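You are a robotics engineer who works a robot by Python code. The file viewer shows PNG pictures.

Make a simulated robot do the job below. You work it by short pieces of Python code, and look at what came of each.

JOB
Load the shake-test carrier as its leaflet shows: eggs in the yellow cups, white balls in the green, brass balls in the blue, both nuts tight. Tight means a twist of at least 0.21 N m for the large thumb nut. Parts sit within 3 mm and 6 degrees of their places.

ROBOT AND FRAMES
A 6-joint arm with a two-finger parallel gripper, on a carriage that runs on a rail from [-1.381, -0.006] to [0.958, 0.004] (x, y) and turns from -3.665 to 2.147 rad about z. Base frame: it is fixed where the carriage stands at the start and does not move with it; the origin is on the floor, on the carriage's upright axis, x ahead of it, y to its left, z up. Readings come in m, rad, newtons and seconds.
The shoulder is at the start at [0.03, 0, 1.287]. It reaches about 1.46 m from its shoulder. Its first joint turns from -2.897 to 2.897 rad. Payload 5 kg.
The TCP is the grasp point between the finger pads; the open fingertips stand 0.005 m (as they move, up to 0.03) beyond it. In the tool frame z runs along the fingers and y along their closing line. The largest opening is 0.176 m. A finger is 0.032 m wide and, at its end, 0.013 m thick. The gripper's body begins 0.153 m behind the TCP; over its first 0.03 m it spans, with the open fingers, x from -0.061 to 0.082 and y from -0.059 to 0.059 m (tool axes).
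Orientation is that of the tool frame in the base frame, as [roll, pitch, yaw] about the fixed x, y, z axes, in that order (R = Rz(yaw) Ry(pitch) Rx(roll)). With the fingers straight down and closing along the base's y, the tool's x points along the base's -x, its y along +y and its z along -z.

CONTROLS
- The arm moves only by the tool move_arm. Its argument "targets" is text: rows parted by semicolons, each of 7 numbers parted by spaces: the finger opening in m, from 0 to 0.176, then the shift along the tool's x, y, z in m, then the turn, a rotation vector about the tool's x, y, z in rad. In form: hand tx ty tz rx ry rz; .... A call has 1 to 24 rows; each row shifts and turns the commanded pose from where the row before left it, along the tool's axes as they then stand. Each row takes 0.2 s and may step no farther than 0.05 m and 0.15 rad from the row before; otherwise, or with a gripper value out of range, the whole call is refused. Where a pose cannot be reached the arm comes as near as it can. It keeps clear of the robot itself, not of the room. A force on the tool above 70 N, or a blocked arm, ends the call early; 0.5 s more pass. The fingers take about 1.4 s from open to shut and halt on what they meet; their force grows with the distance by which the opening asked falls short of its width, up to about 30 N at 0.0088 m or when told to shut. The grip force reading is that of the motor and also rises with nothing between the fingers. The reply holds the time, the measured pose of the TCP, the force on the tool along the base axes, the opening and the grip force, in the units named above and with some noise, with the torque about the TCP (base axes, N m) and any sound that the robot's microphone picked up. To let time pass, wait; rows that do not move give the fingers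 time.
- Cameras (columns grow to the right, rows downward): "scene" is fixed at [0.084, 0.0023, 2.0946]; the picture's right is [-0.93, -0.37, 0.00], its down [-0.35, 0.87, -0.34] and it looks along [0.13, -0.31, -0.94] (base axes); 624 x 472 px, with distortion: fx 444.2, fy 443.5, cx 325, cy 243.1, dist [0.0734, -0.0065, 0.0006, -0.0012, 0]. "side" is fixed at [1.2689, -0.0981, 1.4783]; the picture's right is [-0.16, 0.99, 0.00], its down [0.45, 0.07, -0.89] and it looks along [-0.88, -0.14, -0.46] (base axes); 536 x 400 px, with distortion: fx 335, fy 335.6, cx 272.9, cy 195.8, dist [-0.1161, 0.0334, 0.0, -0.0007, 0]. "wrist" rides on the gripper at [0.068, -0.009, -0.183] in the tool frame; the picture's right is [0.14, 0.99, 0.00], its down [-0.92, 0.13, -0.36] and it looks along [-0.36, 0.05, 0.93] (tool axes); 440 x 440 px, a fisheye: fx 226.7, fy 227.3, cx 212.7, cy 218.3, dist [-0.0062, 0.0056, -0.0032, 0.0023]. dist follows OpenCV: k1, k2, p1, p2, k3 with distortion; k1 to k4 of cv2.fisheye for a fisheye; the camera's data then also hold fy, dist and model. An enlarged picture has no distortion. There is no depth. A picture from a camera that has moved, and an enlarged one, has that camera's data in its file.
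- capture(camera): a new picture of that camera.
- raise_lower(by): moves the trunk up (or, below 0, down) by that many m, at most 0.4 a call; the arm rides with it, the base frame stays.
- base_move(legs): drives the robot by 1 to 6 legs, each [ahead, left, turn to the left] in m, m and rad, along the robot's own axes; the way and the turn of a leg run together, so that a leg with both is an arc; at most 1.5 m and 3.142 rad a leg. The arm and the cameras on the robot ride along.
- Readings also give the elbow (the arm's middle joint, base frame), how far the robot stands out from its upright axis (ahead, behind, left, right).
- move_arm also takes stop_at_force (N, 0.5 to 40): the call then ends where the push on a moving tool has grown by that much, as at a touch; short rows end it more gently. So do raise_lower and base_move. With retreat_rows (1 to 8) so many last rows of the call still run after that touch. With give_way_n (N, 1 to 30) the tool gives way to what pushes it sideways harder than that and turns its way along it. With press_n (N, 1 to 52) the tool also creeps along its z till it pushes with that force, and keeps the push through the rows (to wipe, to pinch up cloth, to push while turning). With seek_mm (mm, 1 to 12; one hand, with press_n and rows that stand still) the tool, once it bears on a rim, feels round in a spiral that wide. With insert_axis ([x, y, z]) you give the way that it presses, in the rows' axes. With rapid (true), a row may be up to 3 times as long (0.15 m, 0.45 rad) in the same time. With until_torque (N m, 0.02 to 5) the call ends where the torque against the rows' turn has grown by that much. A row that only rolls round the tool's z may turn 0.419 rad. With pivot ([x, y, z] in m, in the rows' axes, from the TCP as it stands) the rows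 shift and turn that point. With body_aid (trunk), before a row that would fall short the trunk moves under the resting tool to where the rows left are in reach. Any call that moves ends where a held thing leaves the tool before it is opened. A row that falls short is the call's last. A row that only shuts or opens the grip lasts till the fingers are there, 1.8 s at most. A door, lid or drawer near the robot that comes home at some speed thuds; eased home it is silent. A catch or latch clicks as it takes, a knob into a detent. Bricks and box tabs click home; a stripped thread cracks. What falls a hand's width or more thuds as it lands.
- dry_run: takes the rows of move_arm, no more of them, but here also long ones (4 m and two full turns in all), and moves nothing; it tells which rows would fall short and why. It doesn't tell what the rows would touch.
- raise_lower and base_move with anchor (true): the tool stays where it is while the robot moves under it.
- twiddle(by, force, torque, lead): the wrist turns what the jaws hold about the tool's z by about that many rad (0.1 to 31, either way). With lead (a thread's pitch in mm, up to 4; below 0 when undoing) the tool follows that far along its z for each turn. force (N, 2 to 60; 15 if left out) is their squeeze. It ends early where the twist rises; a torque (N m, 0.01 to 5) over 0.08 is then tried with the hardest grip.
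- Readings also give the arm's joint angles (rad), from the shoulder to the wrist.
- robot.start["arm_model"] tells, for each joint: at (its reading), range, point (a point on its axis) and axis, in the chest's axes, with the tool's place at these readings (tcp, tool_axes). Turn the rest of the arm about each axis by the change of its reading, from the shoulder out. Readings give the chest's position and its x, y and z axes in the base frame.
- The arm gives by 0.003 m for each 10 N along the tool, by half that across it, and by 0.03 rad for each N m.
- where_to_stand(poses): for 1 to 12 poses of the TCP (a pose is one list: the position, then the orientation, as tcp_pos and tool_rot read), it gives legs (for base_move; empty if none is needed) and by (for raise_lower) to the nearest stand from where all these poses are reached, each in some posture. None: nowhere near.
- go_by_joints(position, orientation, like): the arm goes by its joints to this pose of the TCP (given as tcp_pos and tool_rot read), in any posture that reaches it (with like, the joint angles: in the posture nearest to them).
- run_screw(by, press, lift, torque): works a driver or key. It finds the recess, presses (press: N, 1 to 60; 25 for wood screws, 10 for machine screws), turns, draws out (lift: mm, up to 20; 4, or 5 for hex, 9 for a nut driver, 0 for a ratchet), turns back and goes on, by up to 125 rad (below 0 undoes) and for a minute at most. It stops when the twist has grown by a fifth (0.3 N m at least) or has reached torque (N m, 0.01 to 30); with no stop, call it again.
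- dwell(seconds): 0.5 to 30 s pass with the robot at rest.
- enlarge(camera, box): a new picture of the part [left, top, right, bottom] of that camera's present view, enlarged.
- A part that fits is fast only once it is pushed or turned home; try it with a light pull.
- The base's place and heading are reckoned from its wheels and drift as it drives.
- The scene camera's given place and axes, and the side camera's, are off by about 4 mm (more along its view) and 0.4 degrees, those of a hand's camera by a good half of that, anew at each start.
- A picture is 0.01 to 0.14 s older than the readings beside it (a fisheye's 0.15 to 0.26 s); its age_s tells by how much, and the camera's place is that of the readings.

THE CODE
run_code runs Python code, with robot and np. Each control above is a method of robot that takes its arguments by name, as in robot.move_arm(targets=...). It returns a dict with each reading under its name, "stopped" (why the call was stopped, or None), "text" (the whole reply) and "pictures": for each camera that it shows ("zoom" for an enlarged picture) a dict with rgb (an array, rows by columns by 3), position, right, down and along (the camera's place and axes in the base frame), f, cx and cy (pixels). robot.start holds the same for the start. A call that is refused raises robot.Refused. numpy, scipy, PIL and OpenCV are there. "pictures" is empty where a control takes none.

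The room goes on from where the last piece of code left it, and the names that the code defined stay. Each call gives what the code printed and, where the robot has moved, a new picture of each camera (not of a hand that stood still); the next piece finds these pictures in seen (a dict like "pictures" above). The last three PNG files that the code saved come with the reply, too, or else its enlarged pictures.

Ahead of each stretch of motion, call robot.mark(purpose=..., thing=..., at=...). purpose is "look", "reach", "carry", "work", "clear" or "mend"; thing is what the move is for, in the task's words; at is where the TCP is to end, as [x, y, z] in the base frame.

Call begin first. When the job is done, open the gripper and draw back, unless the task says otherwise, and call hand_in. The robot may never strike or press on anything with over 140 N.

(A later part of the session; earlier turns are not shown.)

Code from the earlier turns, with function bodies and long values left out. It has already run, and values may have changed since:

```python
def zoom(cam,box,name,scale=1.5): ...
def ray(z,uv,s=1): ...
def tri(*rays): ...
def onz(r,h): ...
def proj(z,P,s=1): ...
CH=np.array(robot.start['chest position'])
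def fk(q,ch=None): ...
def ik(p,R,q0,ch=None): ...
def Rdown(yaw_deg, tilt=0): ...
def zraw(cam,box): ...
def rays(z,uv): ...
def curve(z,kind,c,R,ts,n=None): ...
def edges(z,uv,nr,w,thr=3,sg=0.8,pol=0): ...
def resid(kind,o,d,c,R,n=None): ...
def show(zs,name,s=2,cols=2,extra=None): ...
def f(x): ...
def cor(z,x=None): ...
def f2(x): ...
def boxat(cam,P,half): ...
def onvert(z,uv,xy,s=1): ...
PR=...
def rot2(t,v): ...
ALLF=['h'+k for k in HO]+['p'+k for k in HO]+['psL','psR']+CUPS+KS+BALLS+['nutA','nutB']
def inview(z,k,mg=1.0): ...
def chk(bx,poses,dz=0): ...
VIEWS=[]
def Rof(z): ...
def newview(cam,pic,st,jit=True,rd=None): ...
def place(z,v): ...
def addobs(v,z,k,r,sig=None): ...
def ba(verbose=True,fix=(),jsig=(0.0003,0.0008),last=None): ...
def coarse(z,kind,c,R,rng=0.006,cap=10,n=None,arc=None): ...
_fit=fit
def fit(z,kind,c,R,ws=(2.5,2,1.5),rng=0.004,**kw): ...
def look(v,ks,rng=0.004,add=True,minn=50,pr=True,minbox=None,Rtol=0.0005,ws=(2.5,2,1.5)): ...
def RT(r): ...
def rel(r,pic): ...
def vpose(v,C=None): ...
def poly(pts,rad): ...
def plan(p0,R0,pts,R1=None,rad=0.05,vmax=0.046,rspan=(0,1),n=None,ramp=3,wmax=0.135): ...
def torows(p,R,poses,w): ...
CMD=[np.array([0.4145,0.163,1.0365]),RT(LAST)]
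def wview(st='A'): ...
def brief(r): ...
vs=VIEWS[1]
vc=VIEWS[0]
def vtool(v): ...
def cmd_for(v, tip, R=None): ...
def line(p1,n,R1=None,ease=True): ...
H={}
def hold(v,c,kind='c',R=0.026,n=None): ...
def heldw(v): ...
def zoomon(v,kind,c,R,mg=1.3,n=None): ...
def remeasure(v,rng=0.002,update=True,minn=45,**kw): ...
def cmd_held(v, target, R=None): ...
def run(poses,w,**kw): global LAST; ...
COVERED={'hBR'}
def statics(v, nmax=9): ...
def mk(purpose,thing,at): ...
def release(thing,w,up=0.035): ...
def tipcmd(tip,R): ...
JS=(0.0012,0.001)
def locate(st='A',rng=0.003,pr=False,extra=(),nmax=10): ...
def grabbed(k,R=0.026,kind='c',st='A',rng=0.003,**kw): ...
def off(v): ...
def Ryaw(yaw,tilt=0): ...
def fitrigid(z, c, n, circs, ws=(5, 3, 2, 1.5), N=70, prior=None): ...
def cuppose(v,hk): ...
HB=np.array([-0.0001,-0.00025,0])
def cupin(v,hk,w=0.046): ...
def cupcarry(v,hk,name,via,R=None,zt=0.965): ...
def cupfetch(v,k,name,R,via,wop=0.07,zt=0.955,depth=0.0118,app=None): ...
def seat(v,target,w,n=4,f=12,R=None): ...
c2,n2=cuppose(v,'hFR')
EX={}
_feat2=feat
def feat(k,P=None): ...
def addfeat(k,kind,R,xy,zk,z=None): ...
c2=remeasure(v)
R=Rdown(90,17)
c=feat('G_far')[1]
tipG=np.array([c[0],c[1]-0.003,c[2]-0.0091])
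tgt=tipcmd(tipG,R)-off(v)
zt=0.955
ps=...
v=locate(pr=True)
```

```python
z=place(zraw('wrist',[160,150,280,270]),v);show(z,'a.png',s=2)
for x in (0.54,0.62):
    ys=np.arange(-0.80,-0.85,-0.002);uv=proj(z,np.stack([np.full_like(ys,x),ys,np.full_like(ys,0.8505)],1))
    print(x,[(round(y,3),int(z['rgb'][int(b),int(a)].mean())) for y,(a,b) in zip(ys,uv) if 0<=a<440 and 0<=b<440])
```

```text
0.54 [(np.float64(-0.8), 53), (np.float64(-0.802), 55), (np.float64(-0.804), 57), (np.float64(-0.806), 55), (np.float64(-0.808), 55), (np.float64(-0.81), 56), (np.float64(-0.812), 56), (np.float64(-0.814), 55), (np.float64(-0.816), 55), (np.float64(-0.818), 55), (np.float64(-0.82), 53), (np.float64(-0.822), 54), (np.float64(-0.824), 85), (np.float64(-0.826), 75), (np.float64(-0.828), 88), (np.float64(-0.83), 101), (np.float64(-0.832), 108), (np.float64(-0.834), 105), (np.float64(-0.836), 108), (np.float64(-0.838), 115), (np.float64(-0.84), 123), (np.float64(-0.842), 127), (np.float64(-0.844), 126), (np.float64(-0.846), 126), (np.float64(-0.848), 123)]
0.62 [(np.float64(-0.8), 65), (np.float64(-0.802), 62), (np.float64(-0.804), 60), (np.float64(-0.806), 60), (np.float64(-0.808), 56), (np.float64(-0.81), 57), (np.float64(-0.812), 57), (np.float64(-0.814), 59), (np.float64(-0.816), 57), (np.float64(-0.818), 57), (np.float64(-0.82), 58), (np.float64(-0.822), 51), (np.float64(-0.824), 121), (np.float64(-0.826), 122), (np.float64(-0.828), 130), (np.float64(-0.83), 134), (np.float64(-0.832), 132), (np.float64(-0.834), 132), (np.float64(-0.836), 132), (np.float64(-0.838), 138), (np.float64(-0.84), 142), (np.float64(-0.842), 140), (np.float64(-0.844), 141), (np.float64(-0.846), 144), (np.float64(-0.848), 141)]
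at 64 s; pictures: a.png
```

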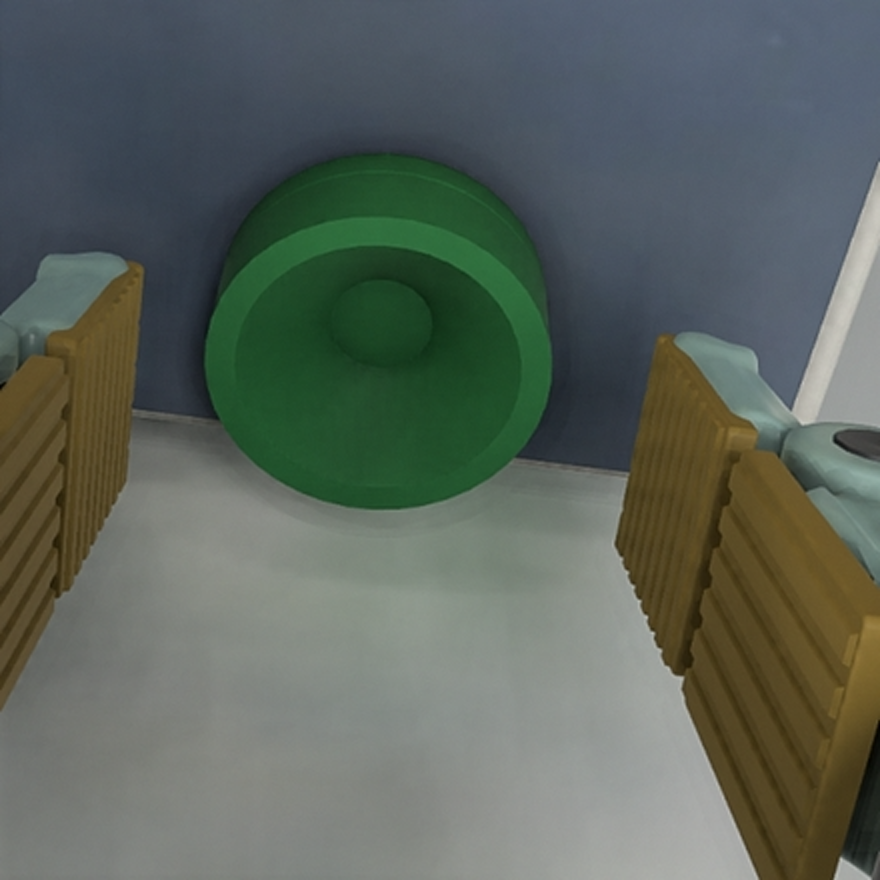

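```python
c=feat('G_far')[1];tipG=np.array([c[0],c[1]-0.0028,c[2]-0.0092]);tgt=cmd_for(v,tipG)
ps=line(tgt,3)
r=run(ps+[ps[-1]]*2,[0.07]*3+[0.045]*2)
v=grabbed('G_far');assert 0.048<r['gripper_width']<0.053
Rp=Rdown(45,17);h=feat('hFM')[1]+HB;tgt=cmd_held(v,[h[0],h[1],h[2]+0.027],Rp)-(np.array([-0.0028,-0.0005,0])-off(v)*[1,1,0]);mk('carry','green cup',tgt-[0,0,0.011])
ps=plan(*CMD,[CMD[0]-CMD[1][:,2]*0.08,[0.55,-0.58,0.965],[0.31,-0.43,0.965],np.r_[tgt[:2],0.955],tgt],Rp,rad=0.04,vmax=0.043,rspan=(0.25,0.85))
print(len(ps),ik(tgt,Rp,[0.5,0.5,0,2.2,-0.6,0.5,2.2],CH+[-0.25,0,-0.2]))
r=run(ps+[ps[-1]],0.045);COVERED.add('hFM')
v=locate(pr=True);c=remeasure(v);print('cup-hole',(c-feat('hFM')[1])*1000);cuppose(v,'hFM')
show([cuppose.z,zoomon(vs,'c',c,0.05)],'a.png',s=1.5)
```

```text
t 65.6 F [-0.2, -0.9, 1.0] M [0.01, 0.0, 0.04] w 0.0519 gf 17.6
   > mean force: [-0.04, -0.39, 0.8]
   read-cmd mm [-0.3 -0.1  1. ] mrad [ 0.7 -0.6  2.4] q [0.716, 1.1, 0.0, 0.853, -0.26, 1.005, 0.97]
view 27 [] maxres None vis-cmd [-2.79 -2.38  1.12] rot [ 0.2 -3.6  1.4] jit [0. 0. 0. 0. 0. 0.]
G_far moved [-1.51 -2.35  0.  ] R 26.0 80 in tool [-0.12 -0.21 -9.51]
19 (array([ 0.4126,  0.5219,  0.    ,  2.1423, -0.4717,  0.6427,  2.3467]), np.float64(3.0396342078646962e-09), np.float64(0.4233446617774721))
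t 70.0 F [0.2, -0.4, -0.2] M [-0.01, 0.01, 0.02] w 0.0519 gf 17.3
   read-cmd mm [-1.  -0.6 -0.7] mrad [ 0.1 -2.3  4.1] q [0.412, 0.518, 0.0, 2.155, -0.48, 0.63, 2.351]
wrist CFL [-0.9  -0.54] R 26.07 89 0.15 
wrist w2 [-0.88 -0.19] R 19.98 90 0.2 
wrist CBR [-1.18  0.02] R 25.94 87 0.15 
wrist CBL [-1.29 -0.83] R 26.05 86 0.19 
wrist nutB [-0.94  0.1 ] R 14.42 75 0.34 
wrist br2 [-0.18 -0.32] R 19.91 86 0.22 
wrist pFL [-1.08 -0.96] R 9.76 90 0.09 
wrist psL [-0.87 -1.36] R 4.76 90 0.11 
wrist pBL [-1.18 -1.23] R 9.75 90 0.07 
view 28 ['CFL', 'w2', 'CBR', 'CBL', 'nutB', 'br2', 'pFL', 'psL', 'pBL'] maxres 0.8 vis-cmd [-2.23 -0.25  0.57] rot [-1.2 -4.   4.8] jit [ 0.8 -0.  -0.4  0.3  1.1  1.2]
held shift mm [ 0.01 -0.04  0.  ] R 26.02 83 0.22 axis [-0.0009 -0.0012  1.    ]
cup-hole [ 1.3424 -2.7458 26.0232]
cup top-hole [ 1.43 -2.65 26.19] axis [ 0.0009 -0.0006  1.    ] foot [ 1.41 -2.64  5.19] 124 125 0.2
at 70 s; pictures: scene, wrist, side, a.png
```

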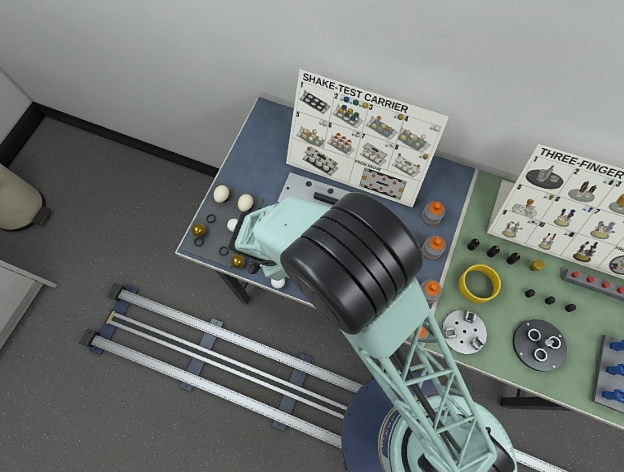

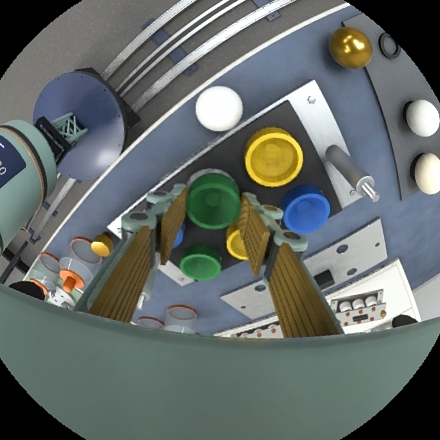

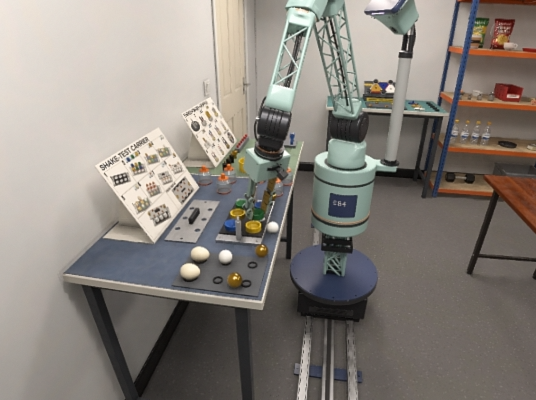

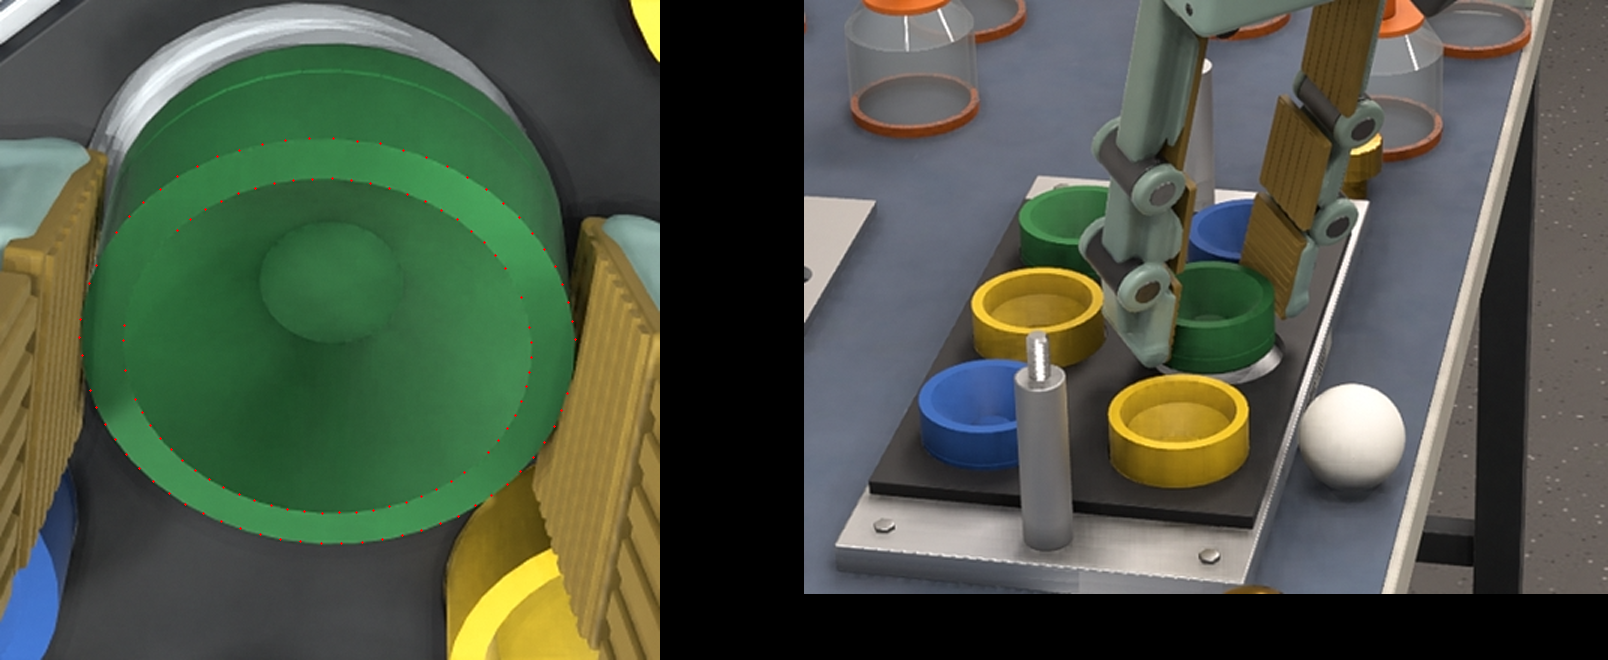

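```python
h=feat('hFM')[1]+HB*0.6
tgt=cmd_held(v,[h[0],h[1],h[2]+0.0158]);c0=CMD[0].copy()
ps=[(np.r_[tgt[:2],c0[2]+(tgt[2]-c0[2])*u],CMD[1]) for u in (0.1,0.3,0.55,0.8,1,1)]
r=run(ps,0.045,stop_at_force=10)
v=locate();c,n=cuppose(v,'hFM')
show([cuppose.z,zoomon(vs,'c',c,0.05)],'a.png',s=1.5)
```

```text
t 71.4 F [-0.7, -0.6, 2.8] M [-0.01, 0.03, -0.01] w 0.0519 gf 17.6
   read-cmd mm [-1.2 -0.9 -0.3] mrad [-2.  -0.2  7.1] q [0.408, 0.532, 0.0, 2.162, -0.492, 0.614, 2.37]
view 29 ['CFL', 'w2', 'CBR', 'CBL', 'br2', 'pFL', 'psL'] maxres 0.6 vis-cmd [-2.22 -0.47  1.59] rot [-1.  -2.8  5.3] jit [ 0.4  0.   0.8 -0.7 -0.7  0.1]
cup top-hole [ 0.06 -0.31 16.88] axis [ 0.0018 -0.0003  1.    ] foot [ 0.03 -0.3  -4.12] 125 126 0.21
at 71 s; pictures: scene, wrist, side, a.png
```

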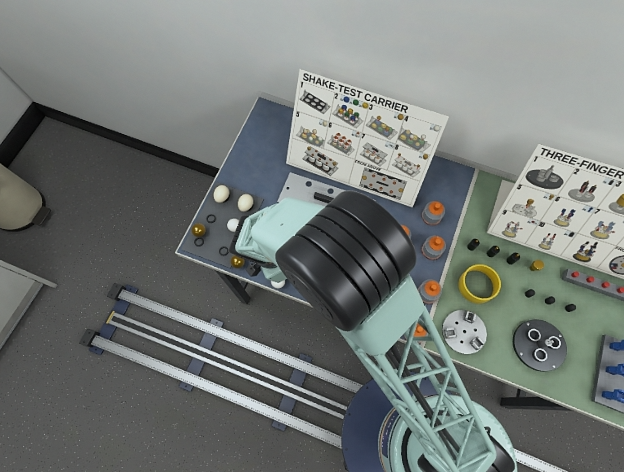

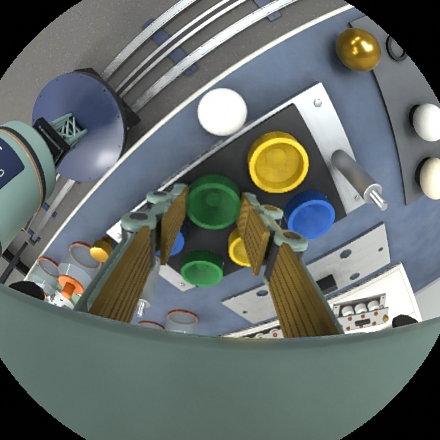

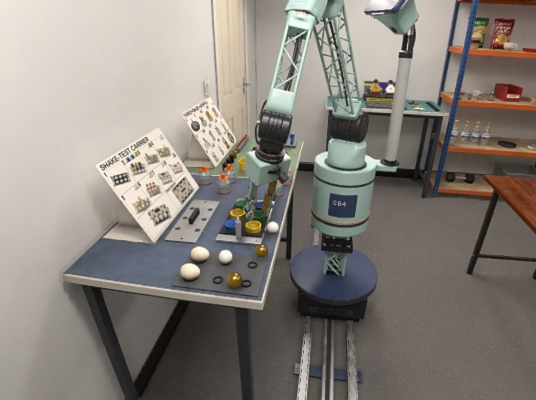

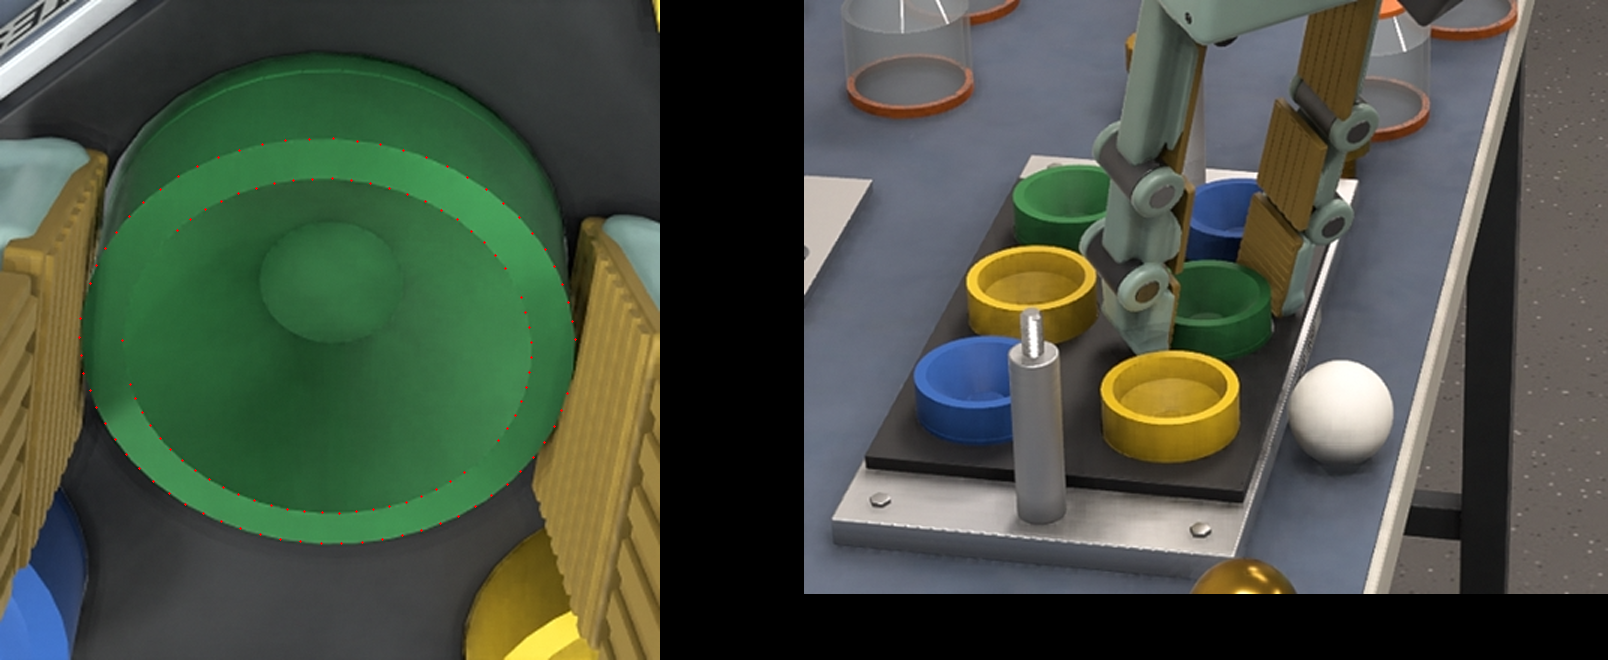

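```python
z=cuppose.z;best=[]
for dz in np.arange(-0.017,-0.011,0.001):
    r1=_fit(z,'c',c+[0,0,dz],0.008,ws=(6,3,2),thr=1.5)
    if r1: best.append((round(dz,4),np.round((r1['c']-c)[:2]*1000,2),round(r1['R']*1000,2),r1['n']))
print(*best,sep='\n')
mk('clear','green cup',CMD[0]+[0,0,0.035])
r=run([(CMD[0].copy(),CMD[1].copy())],0.058)
v=locate();c2,n2=cuppose(v,'hFM');H.clear();addfeat('CFM','c',0.026,c2,'zcc')
assert abs(n2[0])<0.02 and abs(n2[1])<0.02 and c2[2]-PR['zh']<0.0172
look(v,['br2'],add=False);look(vs,['br2','br1','w1','w2'],add=False)
OFF=np.array([-0.0022,-0.0005,0.0003])
def fetch(k,name,R,via,tip,wop,wcl,zt=0.955,w0=None,up=None,o=None,app=None,vmax=0.044,rspan=(0.12,0.8)):
    tgt=tipcmd(tip,R)-(OFF if o is None else o);mk('reach',name,tgt)
    pre=tgt+(np.array([0,0,zt-tgt[2]]) if app is None else app)
    ps=plan(*CMD,[np.r_[CMD[0][:2],zt] if up is None else up]+via+[pre,tgt],R,rad=0.035,vmax=vmax,rspan=rspan,ramp=4)
    w0=wop if w0 is None else w0
    ws=[wop if p[2]>CMD[0][2]+0.02 or i>5 else w0 for i,(p,_) in enumerate(ps)]
    if wcl is None: return run(ps+[ps[-1]],ws+[wop])
    return run(ps+[ps[-1]]*2,ws+[wcl]*2)
c=feat('br2')[1]
r=fetch('br2','brass ball',Rdown(45),[[0.36,-0.27,0.965]],c+[0,0,-0.005],0.058,0.032,zt=0.96,up=CMD[0]+[0.004,0.004,0.06])
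v=grabbed('br2',0.0199,'s')
show([grabbed.z,zoomon(vs,'c',c,0.04)],'a.png',s=1.5)
```

```text
(np.float64(-0.017), array([-1.31, -1.52]), np.float64(8.08), 75)
(np.float64(-0.016), array([-0.88, -1.02]), np.float64(8.04), 72)
(np.float64(-0.015), array([-0.46, -0.52]), np.float64(7.99), 71)
(np.float64(-0.014), array([-0.03, -0.02]), np.float64(7.95), 71)
(np.float64(-0.013), array([0.39, 0.48]), np.float64(7.91), 71)
(np.float64(-0.012), array([0.81, 0.99]), np.float64(7.86), 71)
(np.float64(-0.011), array([1.24, 1.48]), np.float64(7.82), 72)
t 72.2 F [0.4, -1.5, -0.4] M [0.02, 0.0, 0.01] w 0.0578 gf 0.1
   > mean force: [-0.09, 0.25, 0.44]
   read-cmd mm [-1.2 -0.8 -0.4] mrad [-2.  -1.5  0.4] q [0.408, 0.532, 0.0, 2.162, -0.49, 0.616, 2.374]
view 30 ['CFL', 'w2', 'CBR', 'CBL', 'br2', 'pFL', 'psL'] maxres 0.6 vis-cmd [-2.22 -0.66  0.15] rot [-2.7 -3.3  0.3] jit [-0.8 -0.2 -0.6  0.7  0.5  0.2]
cup top-hole [ 0.16 -0.43 15.84] axis [-0.0006  0.0004  1.    ] foot [ 0.17 -0.44 -5.16] 128 128 0.15
wrist br2 [-0.04  0.12] R 19.82 87 0.2 
side br2 [-0.04  0.06] R 19.79 83 0.37 
side br1 [ 0.02 -0.06] R 19.78 87 0.32 
side w1 [ 0.13 -0.04] R 19.91 90 0.13 
side w2 [-0.68  0.04] R 19.77 70 0.17 
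t 75.5 F [-0.2, -0.6, -0.1] M [0.01, -0.03, -0.02] w 0.0395 gf 20.6
   > mean force: [-0.28, 0.06, 0.41]
   read-cmd mm [-1.8 -1.   0.4] mrad [ 1.7 -2.5  4.6] q [0.374, 0.634, 0.0, 1.894, 0.005, 0.613, 1.974]
view 31 ['br1'] maxres 0.0 vis-cmd [-2.19 -1.41 -0.98] rot [ 0.7 -4.4  2.9] jit [-0.3 -0.1 -0.1 -0.   0.1 -0. ]
br2 moved [ 0.43 -0.19  0.  ] R 19.9 70 in tool [ 0.83 -0.17 -6.31]
at 76 s; pictures: scene, wrist, side, a.png
```

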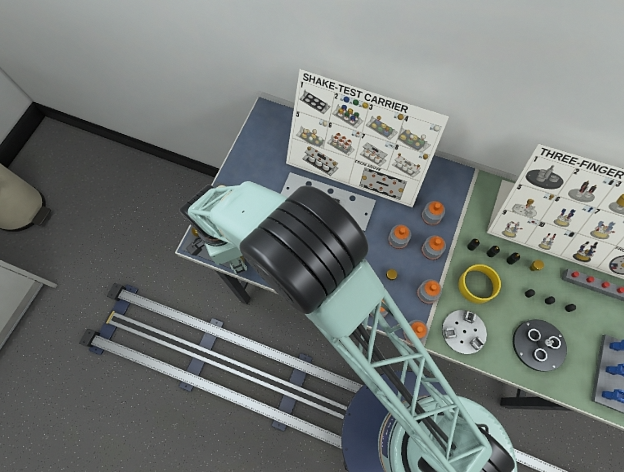

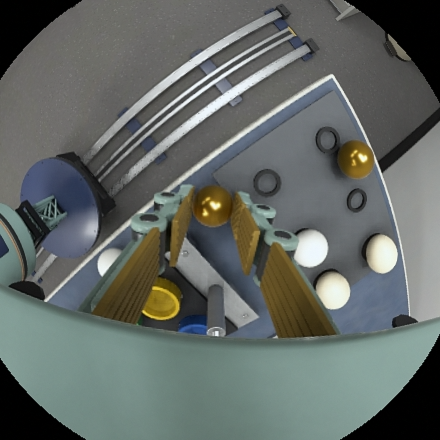

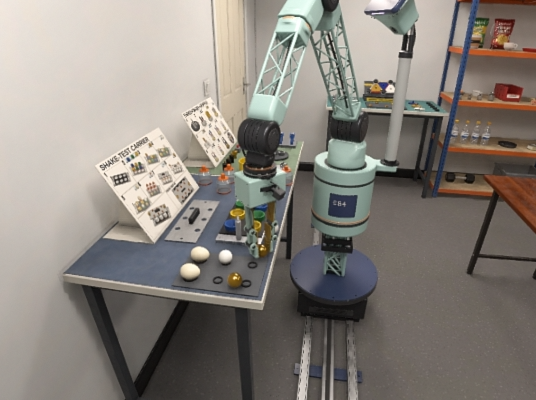

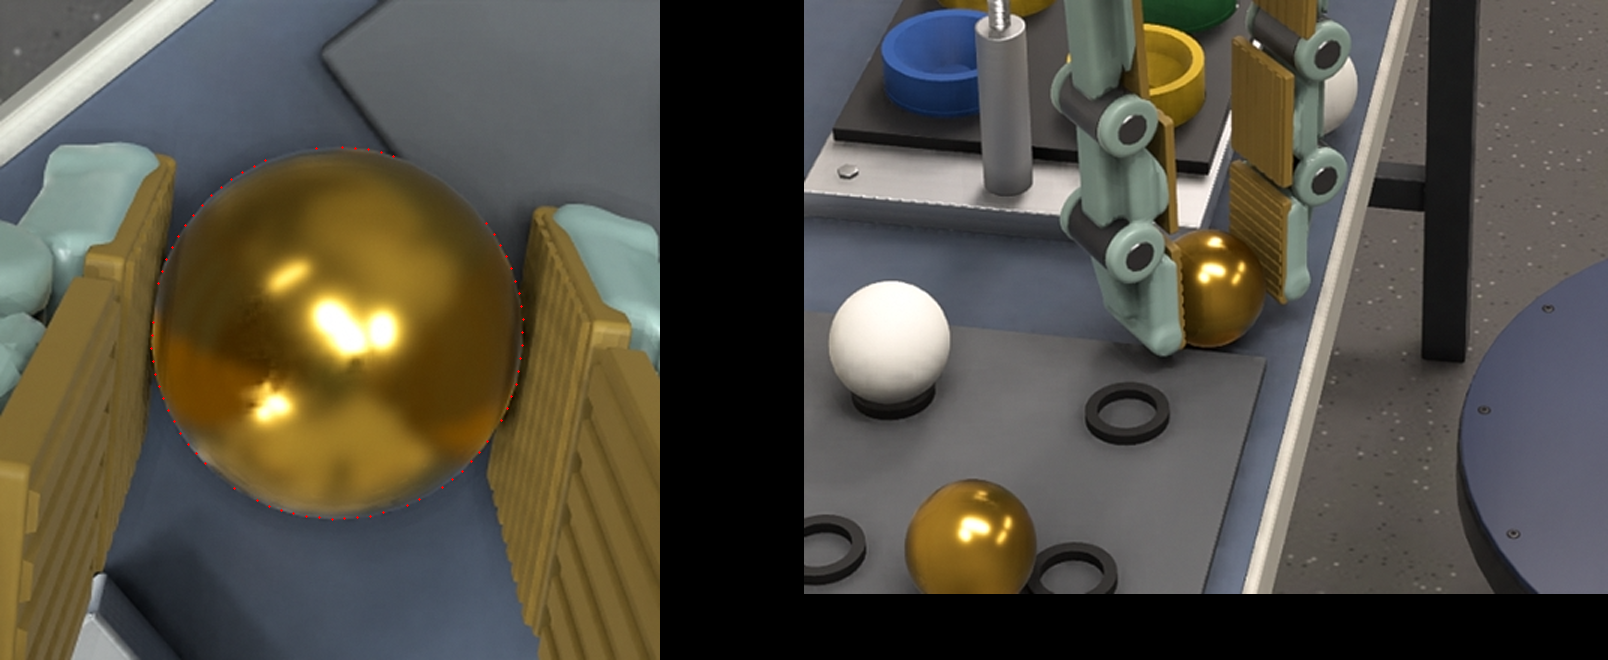

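```python
def ballcarry(v,ck,name,via,w,R=None,zt=0.962,above=0.0078):
    h=feat(ck)[1];R=CMD[1] if R is None else R
    m,Rv=vtool(v);loc=Rv.T@(heldw(v)[0]-m)
    tgt=tipcmd(h+[0,0,above]-R@loc,R)-OFF;mk('carry',name,tgt)
    ps=plan(*CMD,[np.r_[CMD[0][:2],zt]]+via+[np.r_[tgt[:2],zt],tgt+[0,0,0.004]],R,rad=0.035,vmax=0.04,rspan=(0.12,0.8),ramp=4)
    r=run(ps+[(tgt,R)]*2,w);COVERED.add(ck)
    v=locate();c=remeasure(v,rng=0.004);print('ball-rim',np.round((c-feat(ck)[1])*1000,2));return v,c-feat(ck)[1]
v,d=ballcarry(v,'CFR','brass ball',[[0.33,-0.275,0.962]],0.032)
show([remeasure.z,zoomon(vs,'c',heldw(v)[0],0.04)],'a.png',s=1.5)
```

```text
t 78.6 F [-0.2, 0.5, -1.8] M [-0.01, 0.03, 0.0] w 0.0395 gf 20.2
   read-cmd mm [-0.6 -0.   0.7] mrad [ 0.3 -1.1  4.6] q [0.654, 0.414, 0.0, 2.335, 0.007, 0.393, 1.689]
view 32 ['CFM', 'CBM', 'CFL', 'w2', 'CBL', 'pFM', 'pFL', 'pBL', 'psL'] maxres 0.6 vis-cmd [-2.77 -1.13  1.74] rot [ 1.2 -3.6  4.3] jit [-0.1  0.   1.2 -0.2  0.1  0.8]
held shift mm [-0.01  0.12  0.  ] R 19.86 85 0.29 axis [ 0.0008 -0.0005  1.    ]
ball-rim [-0.62 -0.52  9.23]
at 79 s; pictures: scene, wrist, side, a.png
```

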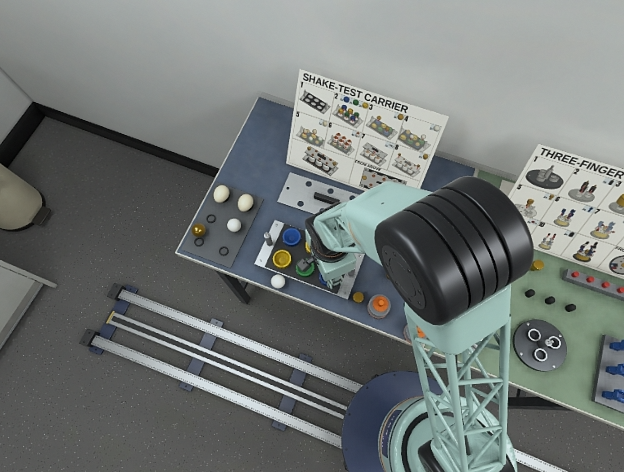

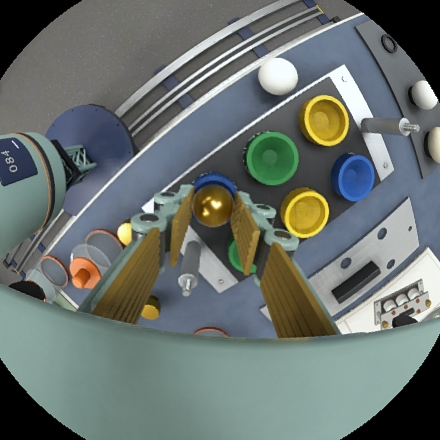

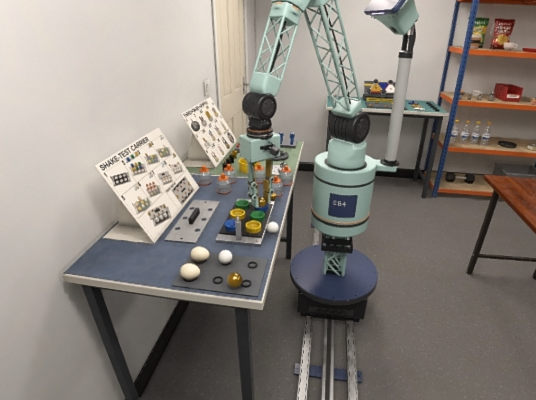

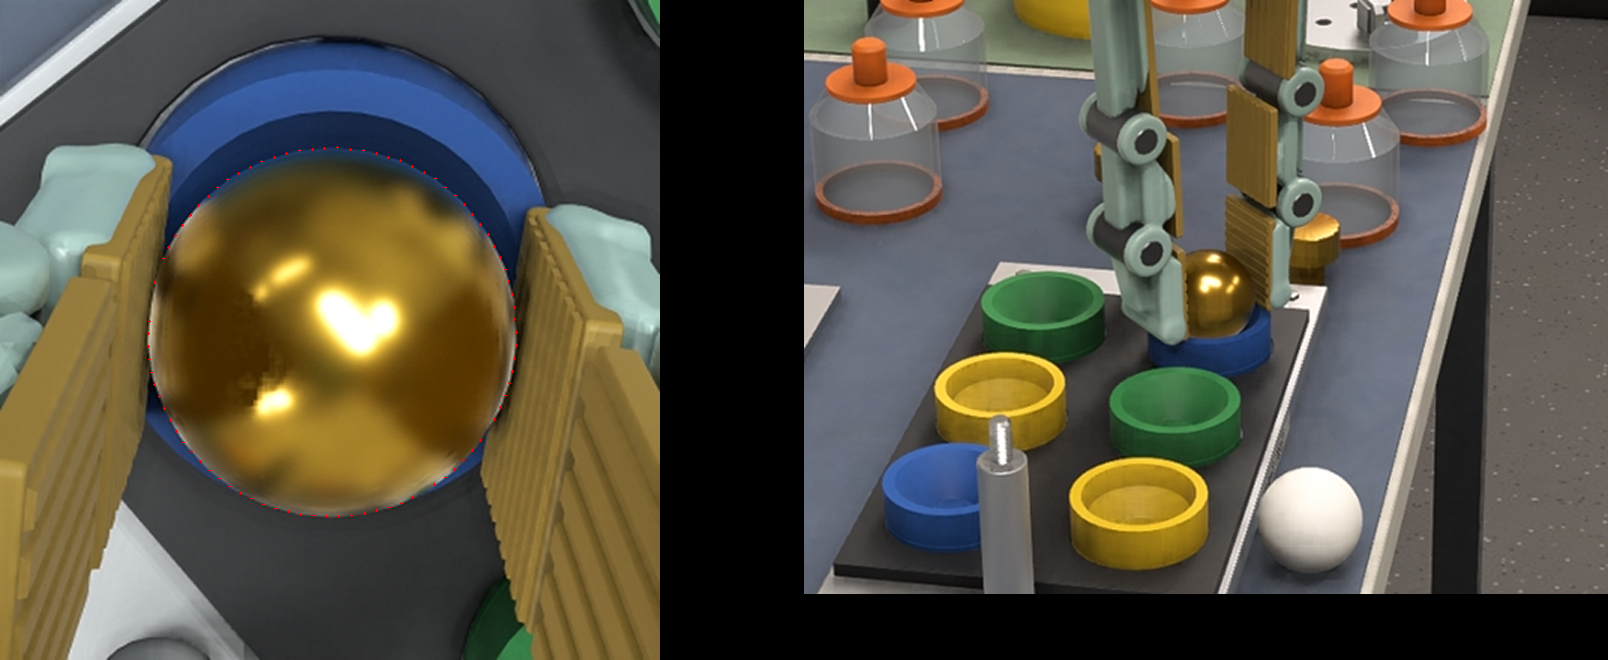

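```python
def letgo(name,d,w,wop,dz=-0.001):
    p=CMD[0]+[-d[0],-d[1],dz];mk('clear',name,p+[0,0,0.05])
    r=run([(p,CMD[1])]*2,[w,wop]);H.clear();return r
letgo('brass ball',d,0.032,0.052,-0.0012)
OFF=np.array([-0.0025,-0.0008,0.0003])
c=feat('br1')[1]
r=fetch('br1','brass ball',Rdown(45),[[0.33,-0.275,0.96],[0.46,-0.275,0.96]],c+[0,0,-0.005],0.058,0.032,zt=0.958,w0=0.052)
v=grabbed('br1',0.0199,'s');assert 0.037<r['gripper_width']<0.041
v,d=ballcarry(v,'CBL','brass ball',[[0.46,-0.44,0.962],[0.37,-0.44,0.962]],0.032,above=0.0072)
show([remeasure.z,zoomon(vs,'c',heldw(v)[0]-[0.05,0,0],0.08)],'a.png',s=1.5)
```

```text
t 79.5 F [0.2, -0.4, -0.7] M [-0.03, 0.04, -0.02] w 0.0518 gf 0.2
   read-cmd mm [-0.2 -0.5 -0.5] mrad [1.8 0.4 4.6] q [0.651, 0.417, 0.0, 2.334, 0.005, 0.391, 1.693]
t 83.8 F [0.6, -0.8, -0.4] M [0.04, 0.01, 0.0] w 0.0393 gf 21.7
   > mean force: [0.02, 0.12, 0.16]
   read-cmd mm [-1.2 -1.2 -1.6] mrad [-0.3 -0.3  1.6] q [0.358, 0.801, 0.0, 1.489, 0.0, 0.852, 1.993]
view 33 ['w1'] maxres 0.1 vis-cmd [-2.46 -1.08  0.56] rot [-0.3 -1.1  2.6] jit [ 0.2  0.9 -0.6  0.2 -0.1 -0.1]
br1 moved [0.18 0.07 0.  ] R 19.9 55 in tool [ 0.27 -0.13 -4.69]
t 87.4 F [-0.4, 0.7, -3.0] M [0.02, 0.04, 0.0] w 0.0393 gf 20.4
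   read-cmd mm [-0.7 -0.5 -0.7] mrad [-0.3 -0.3  1.6] q [0.606, 0.562, 0.0, 1.99, 0.0, 0.592, 1.747]
view 34 ['CFL', 'CFM', 'pFM', 'w2', 'psL', 'pFR', 'w1', 'nutB'] maxres 0.9 vis-cmd [-2.62 -1.2   0.49] rot [-0.8 -1.4  2.7] jit [ 0.   0.5  0.1 -0.4 -1.1 -1.6]
held shift mm [0.07 0.16 0.  ] R 19.99 86 0.31 axis [-0.0005  0.0004  1.    ]
ball-rim [-0.04 -0.19  7.48]
at 87 s; pictures: scene, wrist, side, a.png
```

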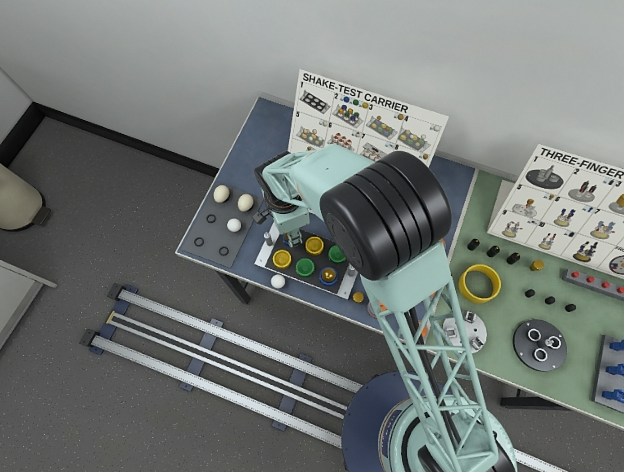

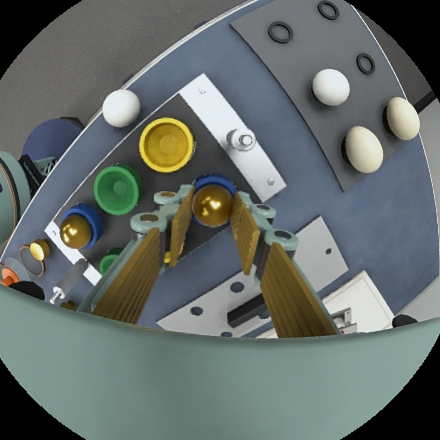

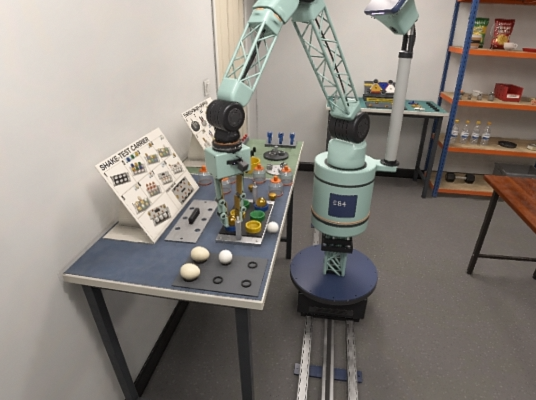

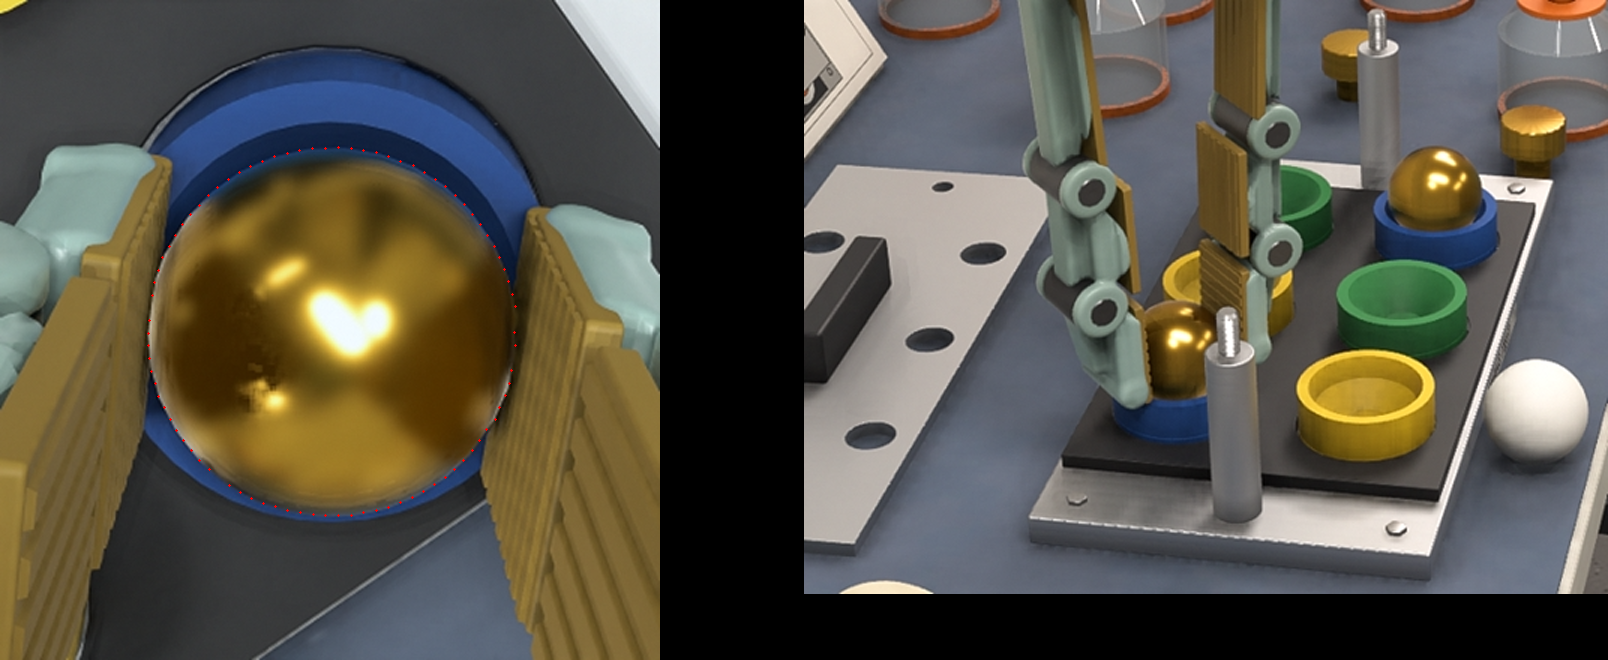

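```python
look(v,['w2','w1'],add=False)
letgo('brass ball',d*0,0.032,0.052,0)
c=feat('w2')[1]
r=fetch('w2','white ball',Rdown(90),[],c+[0,0,-0.005],0.056,0.037,zt=0.962,w0=0.052,rspan=(0.25,0.7),vmax=0.035)
v=grabbed('w2',0.0199,'s');assert 0.037<r['gripper_width']<0.041
show([grabbed.z,zoomon(vs,'c',c,0.04)],'a.png',s=1.5)
```

```text
wrist w2 [-0.02  0.  ] R 19.89 89 0.13 
wrist w1 [-0.08  0.11] R 19.91 90 0.1 
t 88.3 F [0.3, 0.8, -0.2] M [0.01, 0.0, 0.0] w 0.0515 gf 0.0
   > mean force: [-0.35, 0.06, -1.39]
   read-cmd mm [-0.6 -0.6 -0.3] mrad [-0.3 -0.3  1.6] q [0.606, 0.562, 0.0, 1.988, 0.0, 0.592, 1.747]
t 93.5 F [-0.4, 0.0, 1.1] M [-0.03, -0.02, 0.02] w 0.0397 gf 5.8
   > mean force: [0.46, 0.14, -0.31]
   read-cmd mm [-0.4 -0.4 -0.4] mrad [ 6.  -2.6  1.2] q [0.436, 0.515, 0.0, 2.182, 0.014, 0.445, 1.119]
view 35 ['CFL', 'nutB'] maxres 0.1 vis-cmd [-1.99 -1.2  -0.48] rot [ 7.7 -4.   0.3] jit [0.3 0.1 0.  0.  0.1 0.1]
w2 moved [ 0.36 -0.32  0.  ] R 19.96 79 in tool [ 0.11 -0.13 -5.77]
at 94 s; pictures: scene, wrist, side, a.png
```

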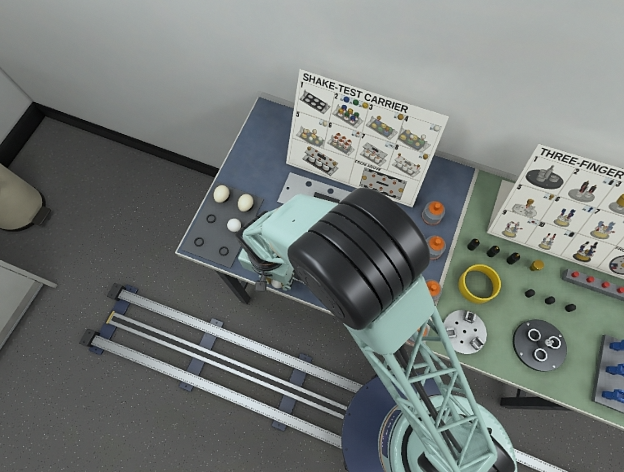

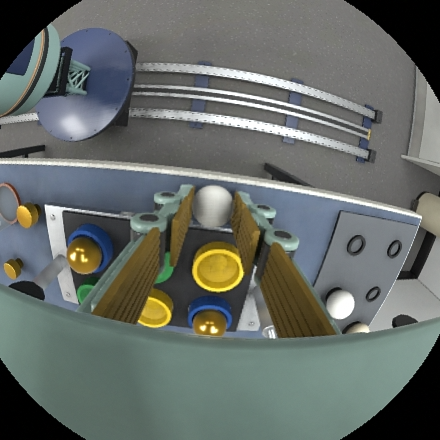

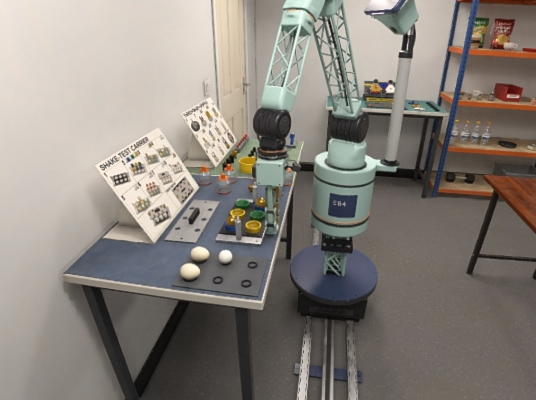

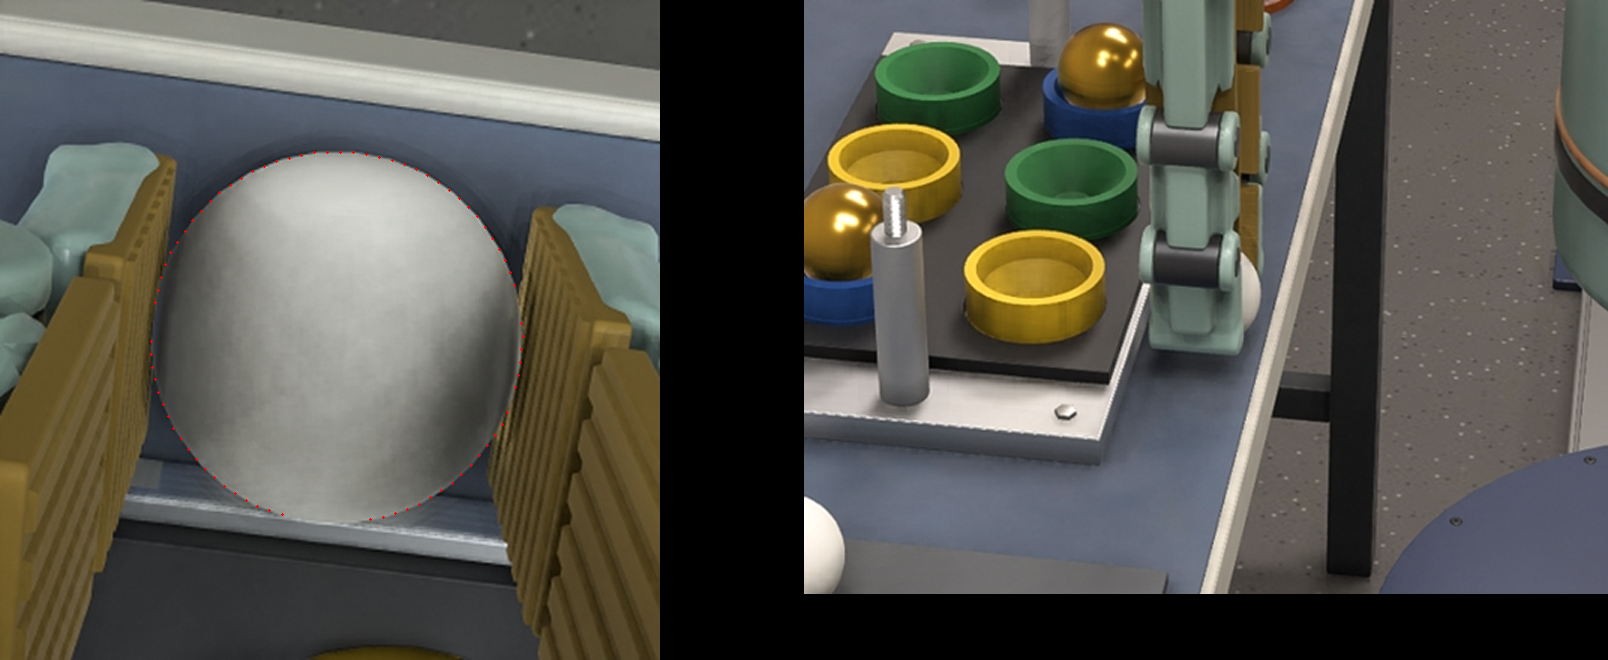

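```python
v,d=ballcarry(v,'CFM','white ball',[],0.037,zt=0.95,above=0.0072)
z0=remeasure.z
assert np.hypot(d[0],d[1])<0.0015 and d[2]<0.0092
letgo('white ball',d*0,0.037,0.05,0)
c=feat('w1')[1]
r=fetch('w1','white ball',Rdown(90),[[0.36,-0.285,0.955],[0.46,-0.285,0.955]],c+[0,0,-0.005],0.056,0.037,zt=0.955,w0=0.05)
v=grabbed('w1',0.0199,'s');assert 0.037<r['gripper_width']<0.041
show([z0,grabbed.z],'a.png',s=1.5)
```

```text
t 95.3 F [1.0, 0.2, 2.3] M [0.01, 0.02, -0.03] w 0.0397 gf 5.6
   read-cmd mm [-0.5  0.1  0.1] mrad [ 2.  -0.6  4.2] q [0.574, 0.468, 0.0, 2.21, 0.0, 0.466, 0.993]
view 36 ['CFL', 'CBM', 'nutB', 'k5', 'w1', 'nutA'] maxres 1.0 vis-cmd [-2.13 -1.11  1.47] rot [ 1.1 -0.5  2.3] jit [-0.6 -1.1  0.1  0.1 -0.8 -1.3]
held shift mm [-0.09  0.06  0.  ] R 19.92 84 0.28 axis [0.0035 0.0066 1.    ]
ball-rim [ 0.31 -0.32  8.3 ]
t 95.9 F [-0.3, -0.5, 0.6] M [0.02, 0.01, 0.0] w 0.0497 gf 0.1
   > mean force: [0.54, 0.42, 1.09]
   read-cmd mm [-0.7 -0.1  0.2] mrad [1.  0.6 1.2] q [0.574, 0.468, 0.0, 2.21, 0.0, 0.466, 0.993]
t 99.6 F [-0.2, -0.1, -0.2] M [0.03, 0.01, 0.02] w 0.0397 gf 5.9
   > mean force: [-0.1, 0.36, -0.41]
   read-cmd mm [0.1 0.6 0.4] mrad [2.  2.6 2.2] q [0.456, 0.724, 0.0, 1.662, 0.0, 0.759, 1.112]
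view 37 ['CFL', 'CBM', 'pFM'] maxres 0.4 vis-cmd [-1.77 -0.22  0.63] rot [2.  1.4 2.2] jit [ 1.  -0.9 -0.3 -0.  -0.3  0.4]
w1 moved [ 0.62 -0.37  0.  ] R 19.98 82 in tool [-0.93 -0.17 -4.71]
at 100 s; pictures: scene, wrist, side, a.png
```

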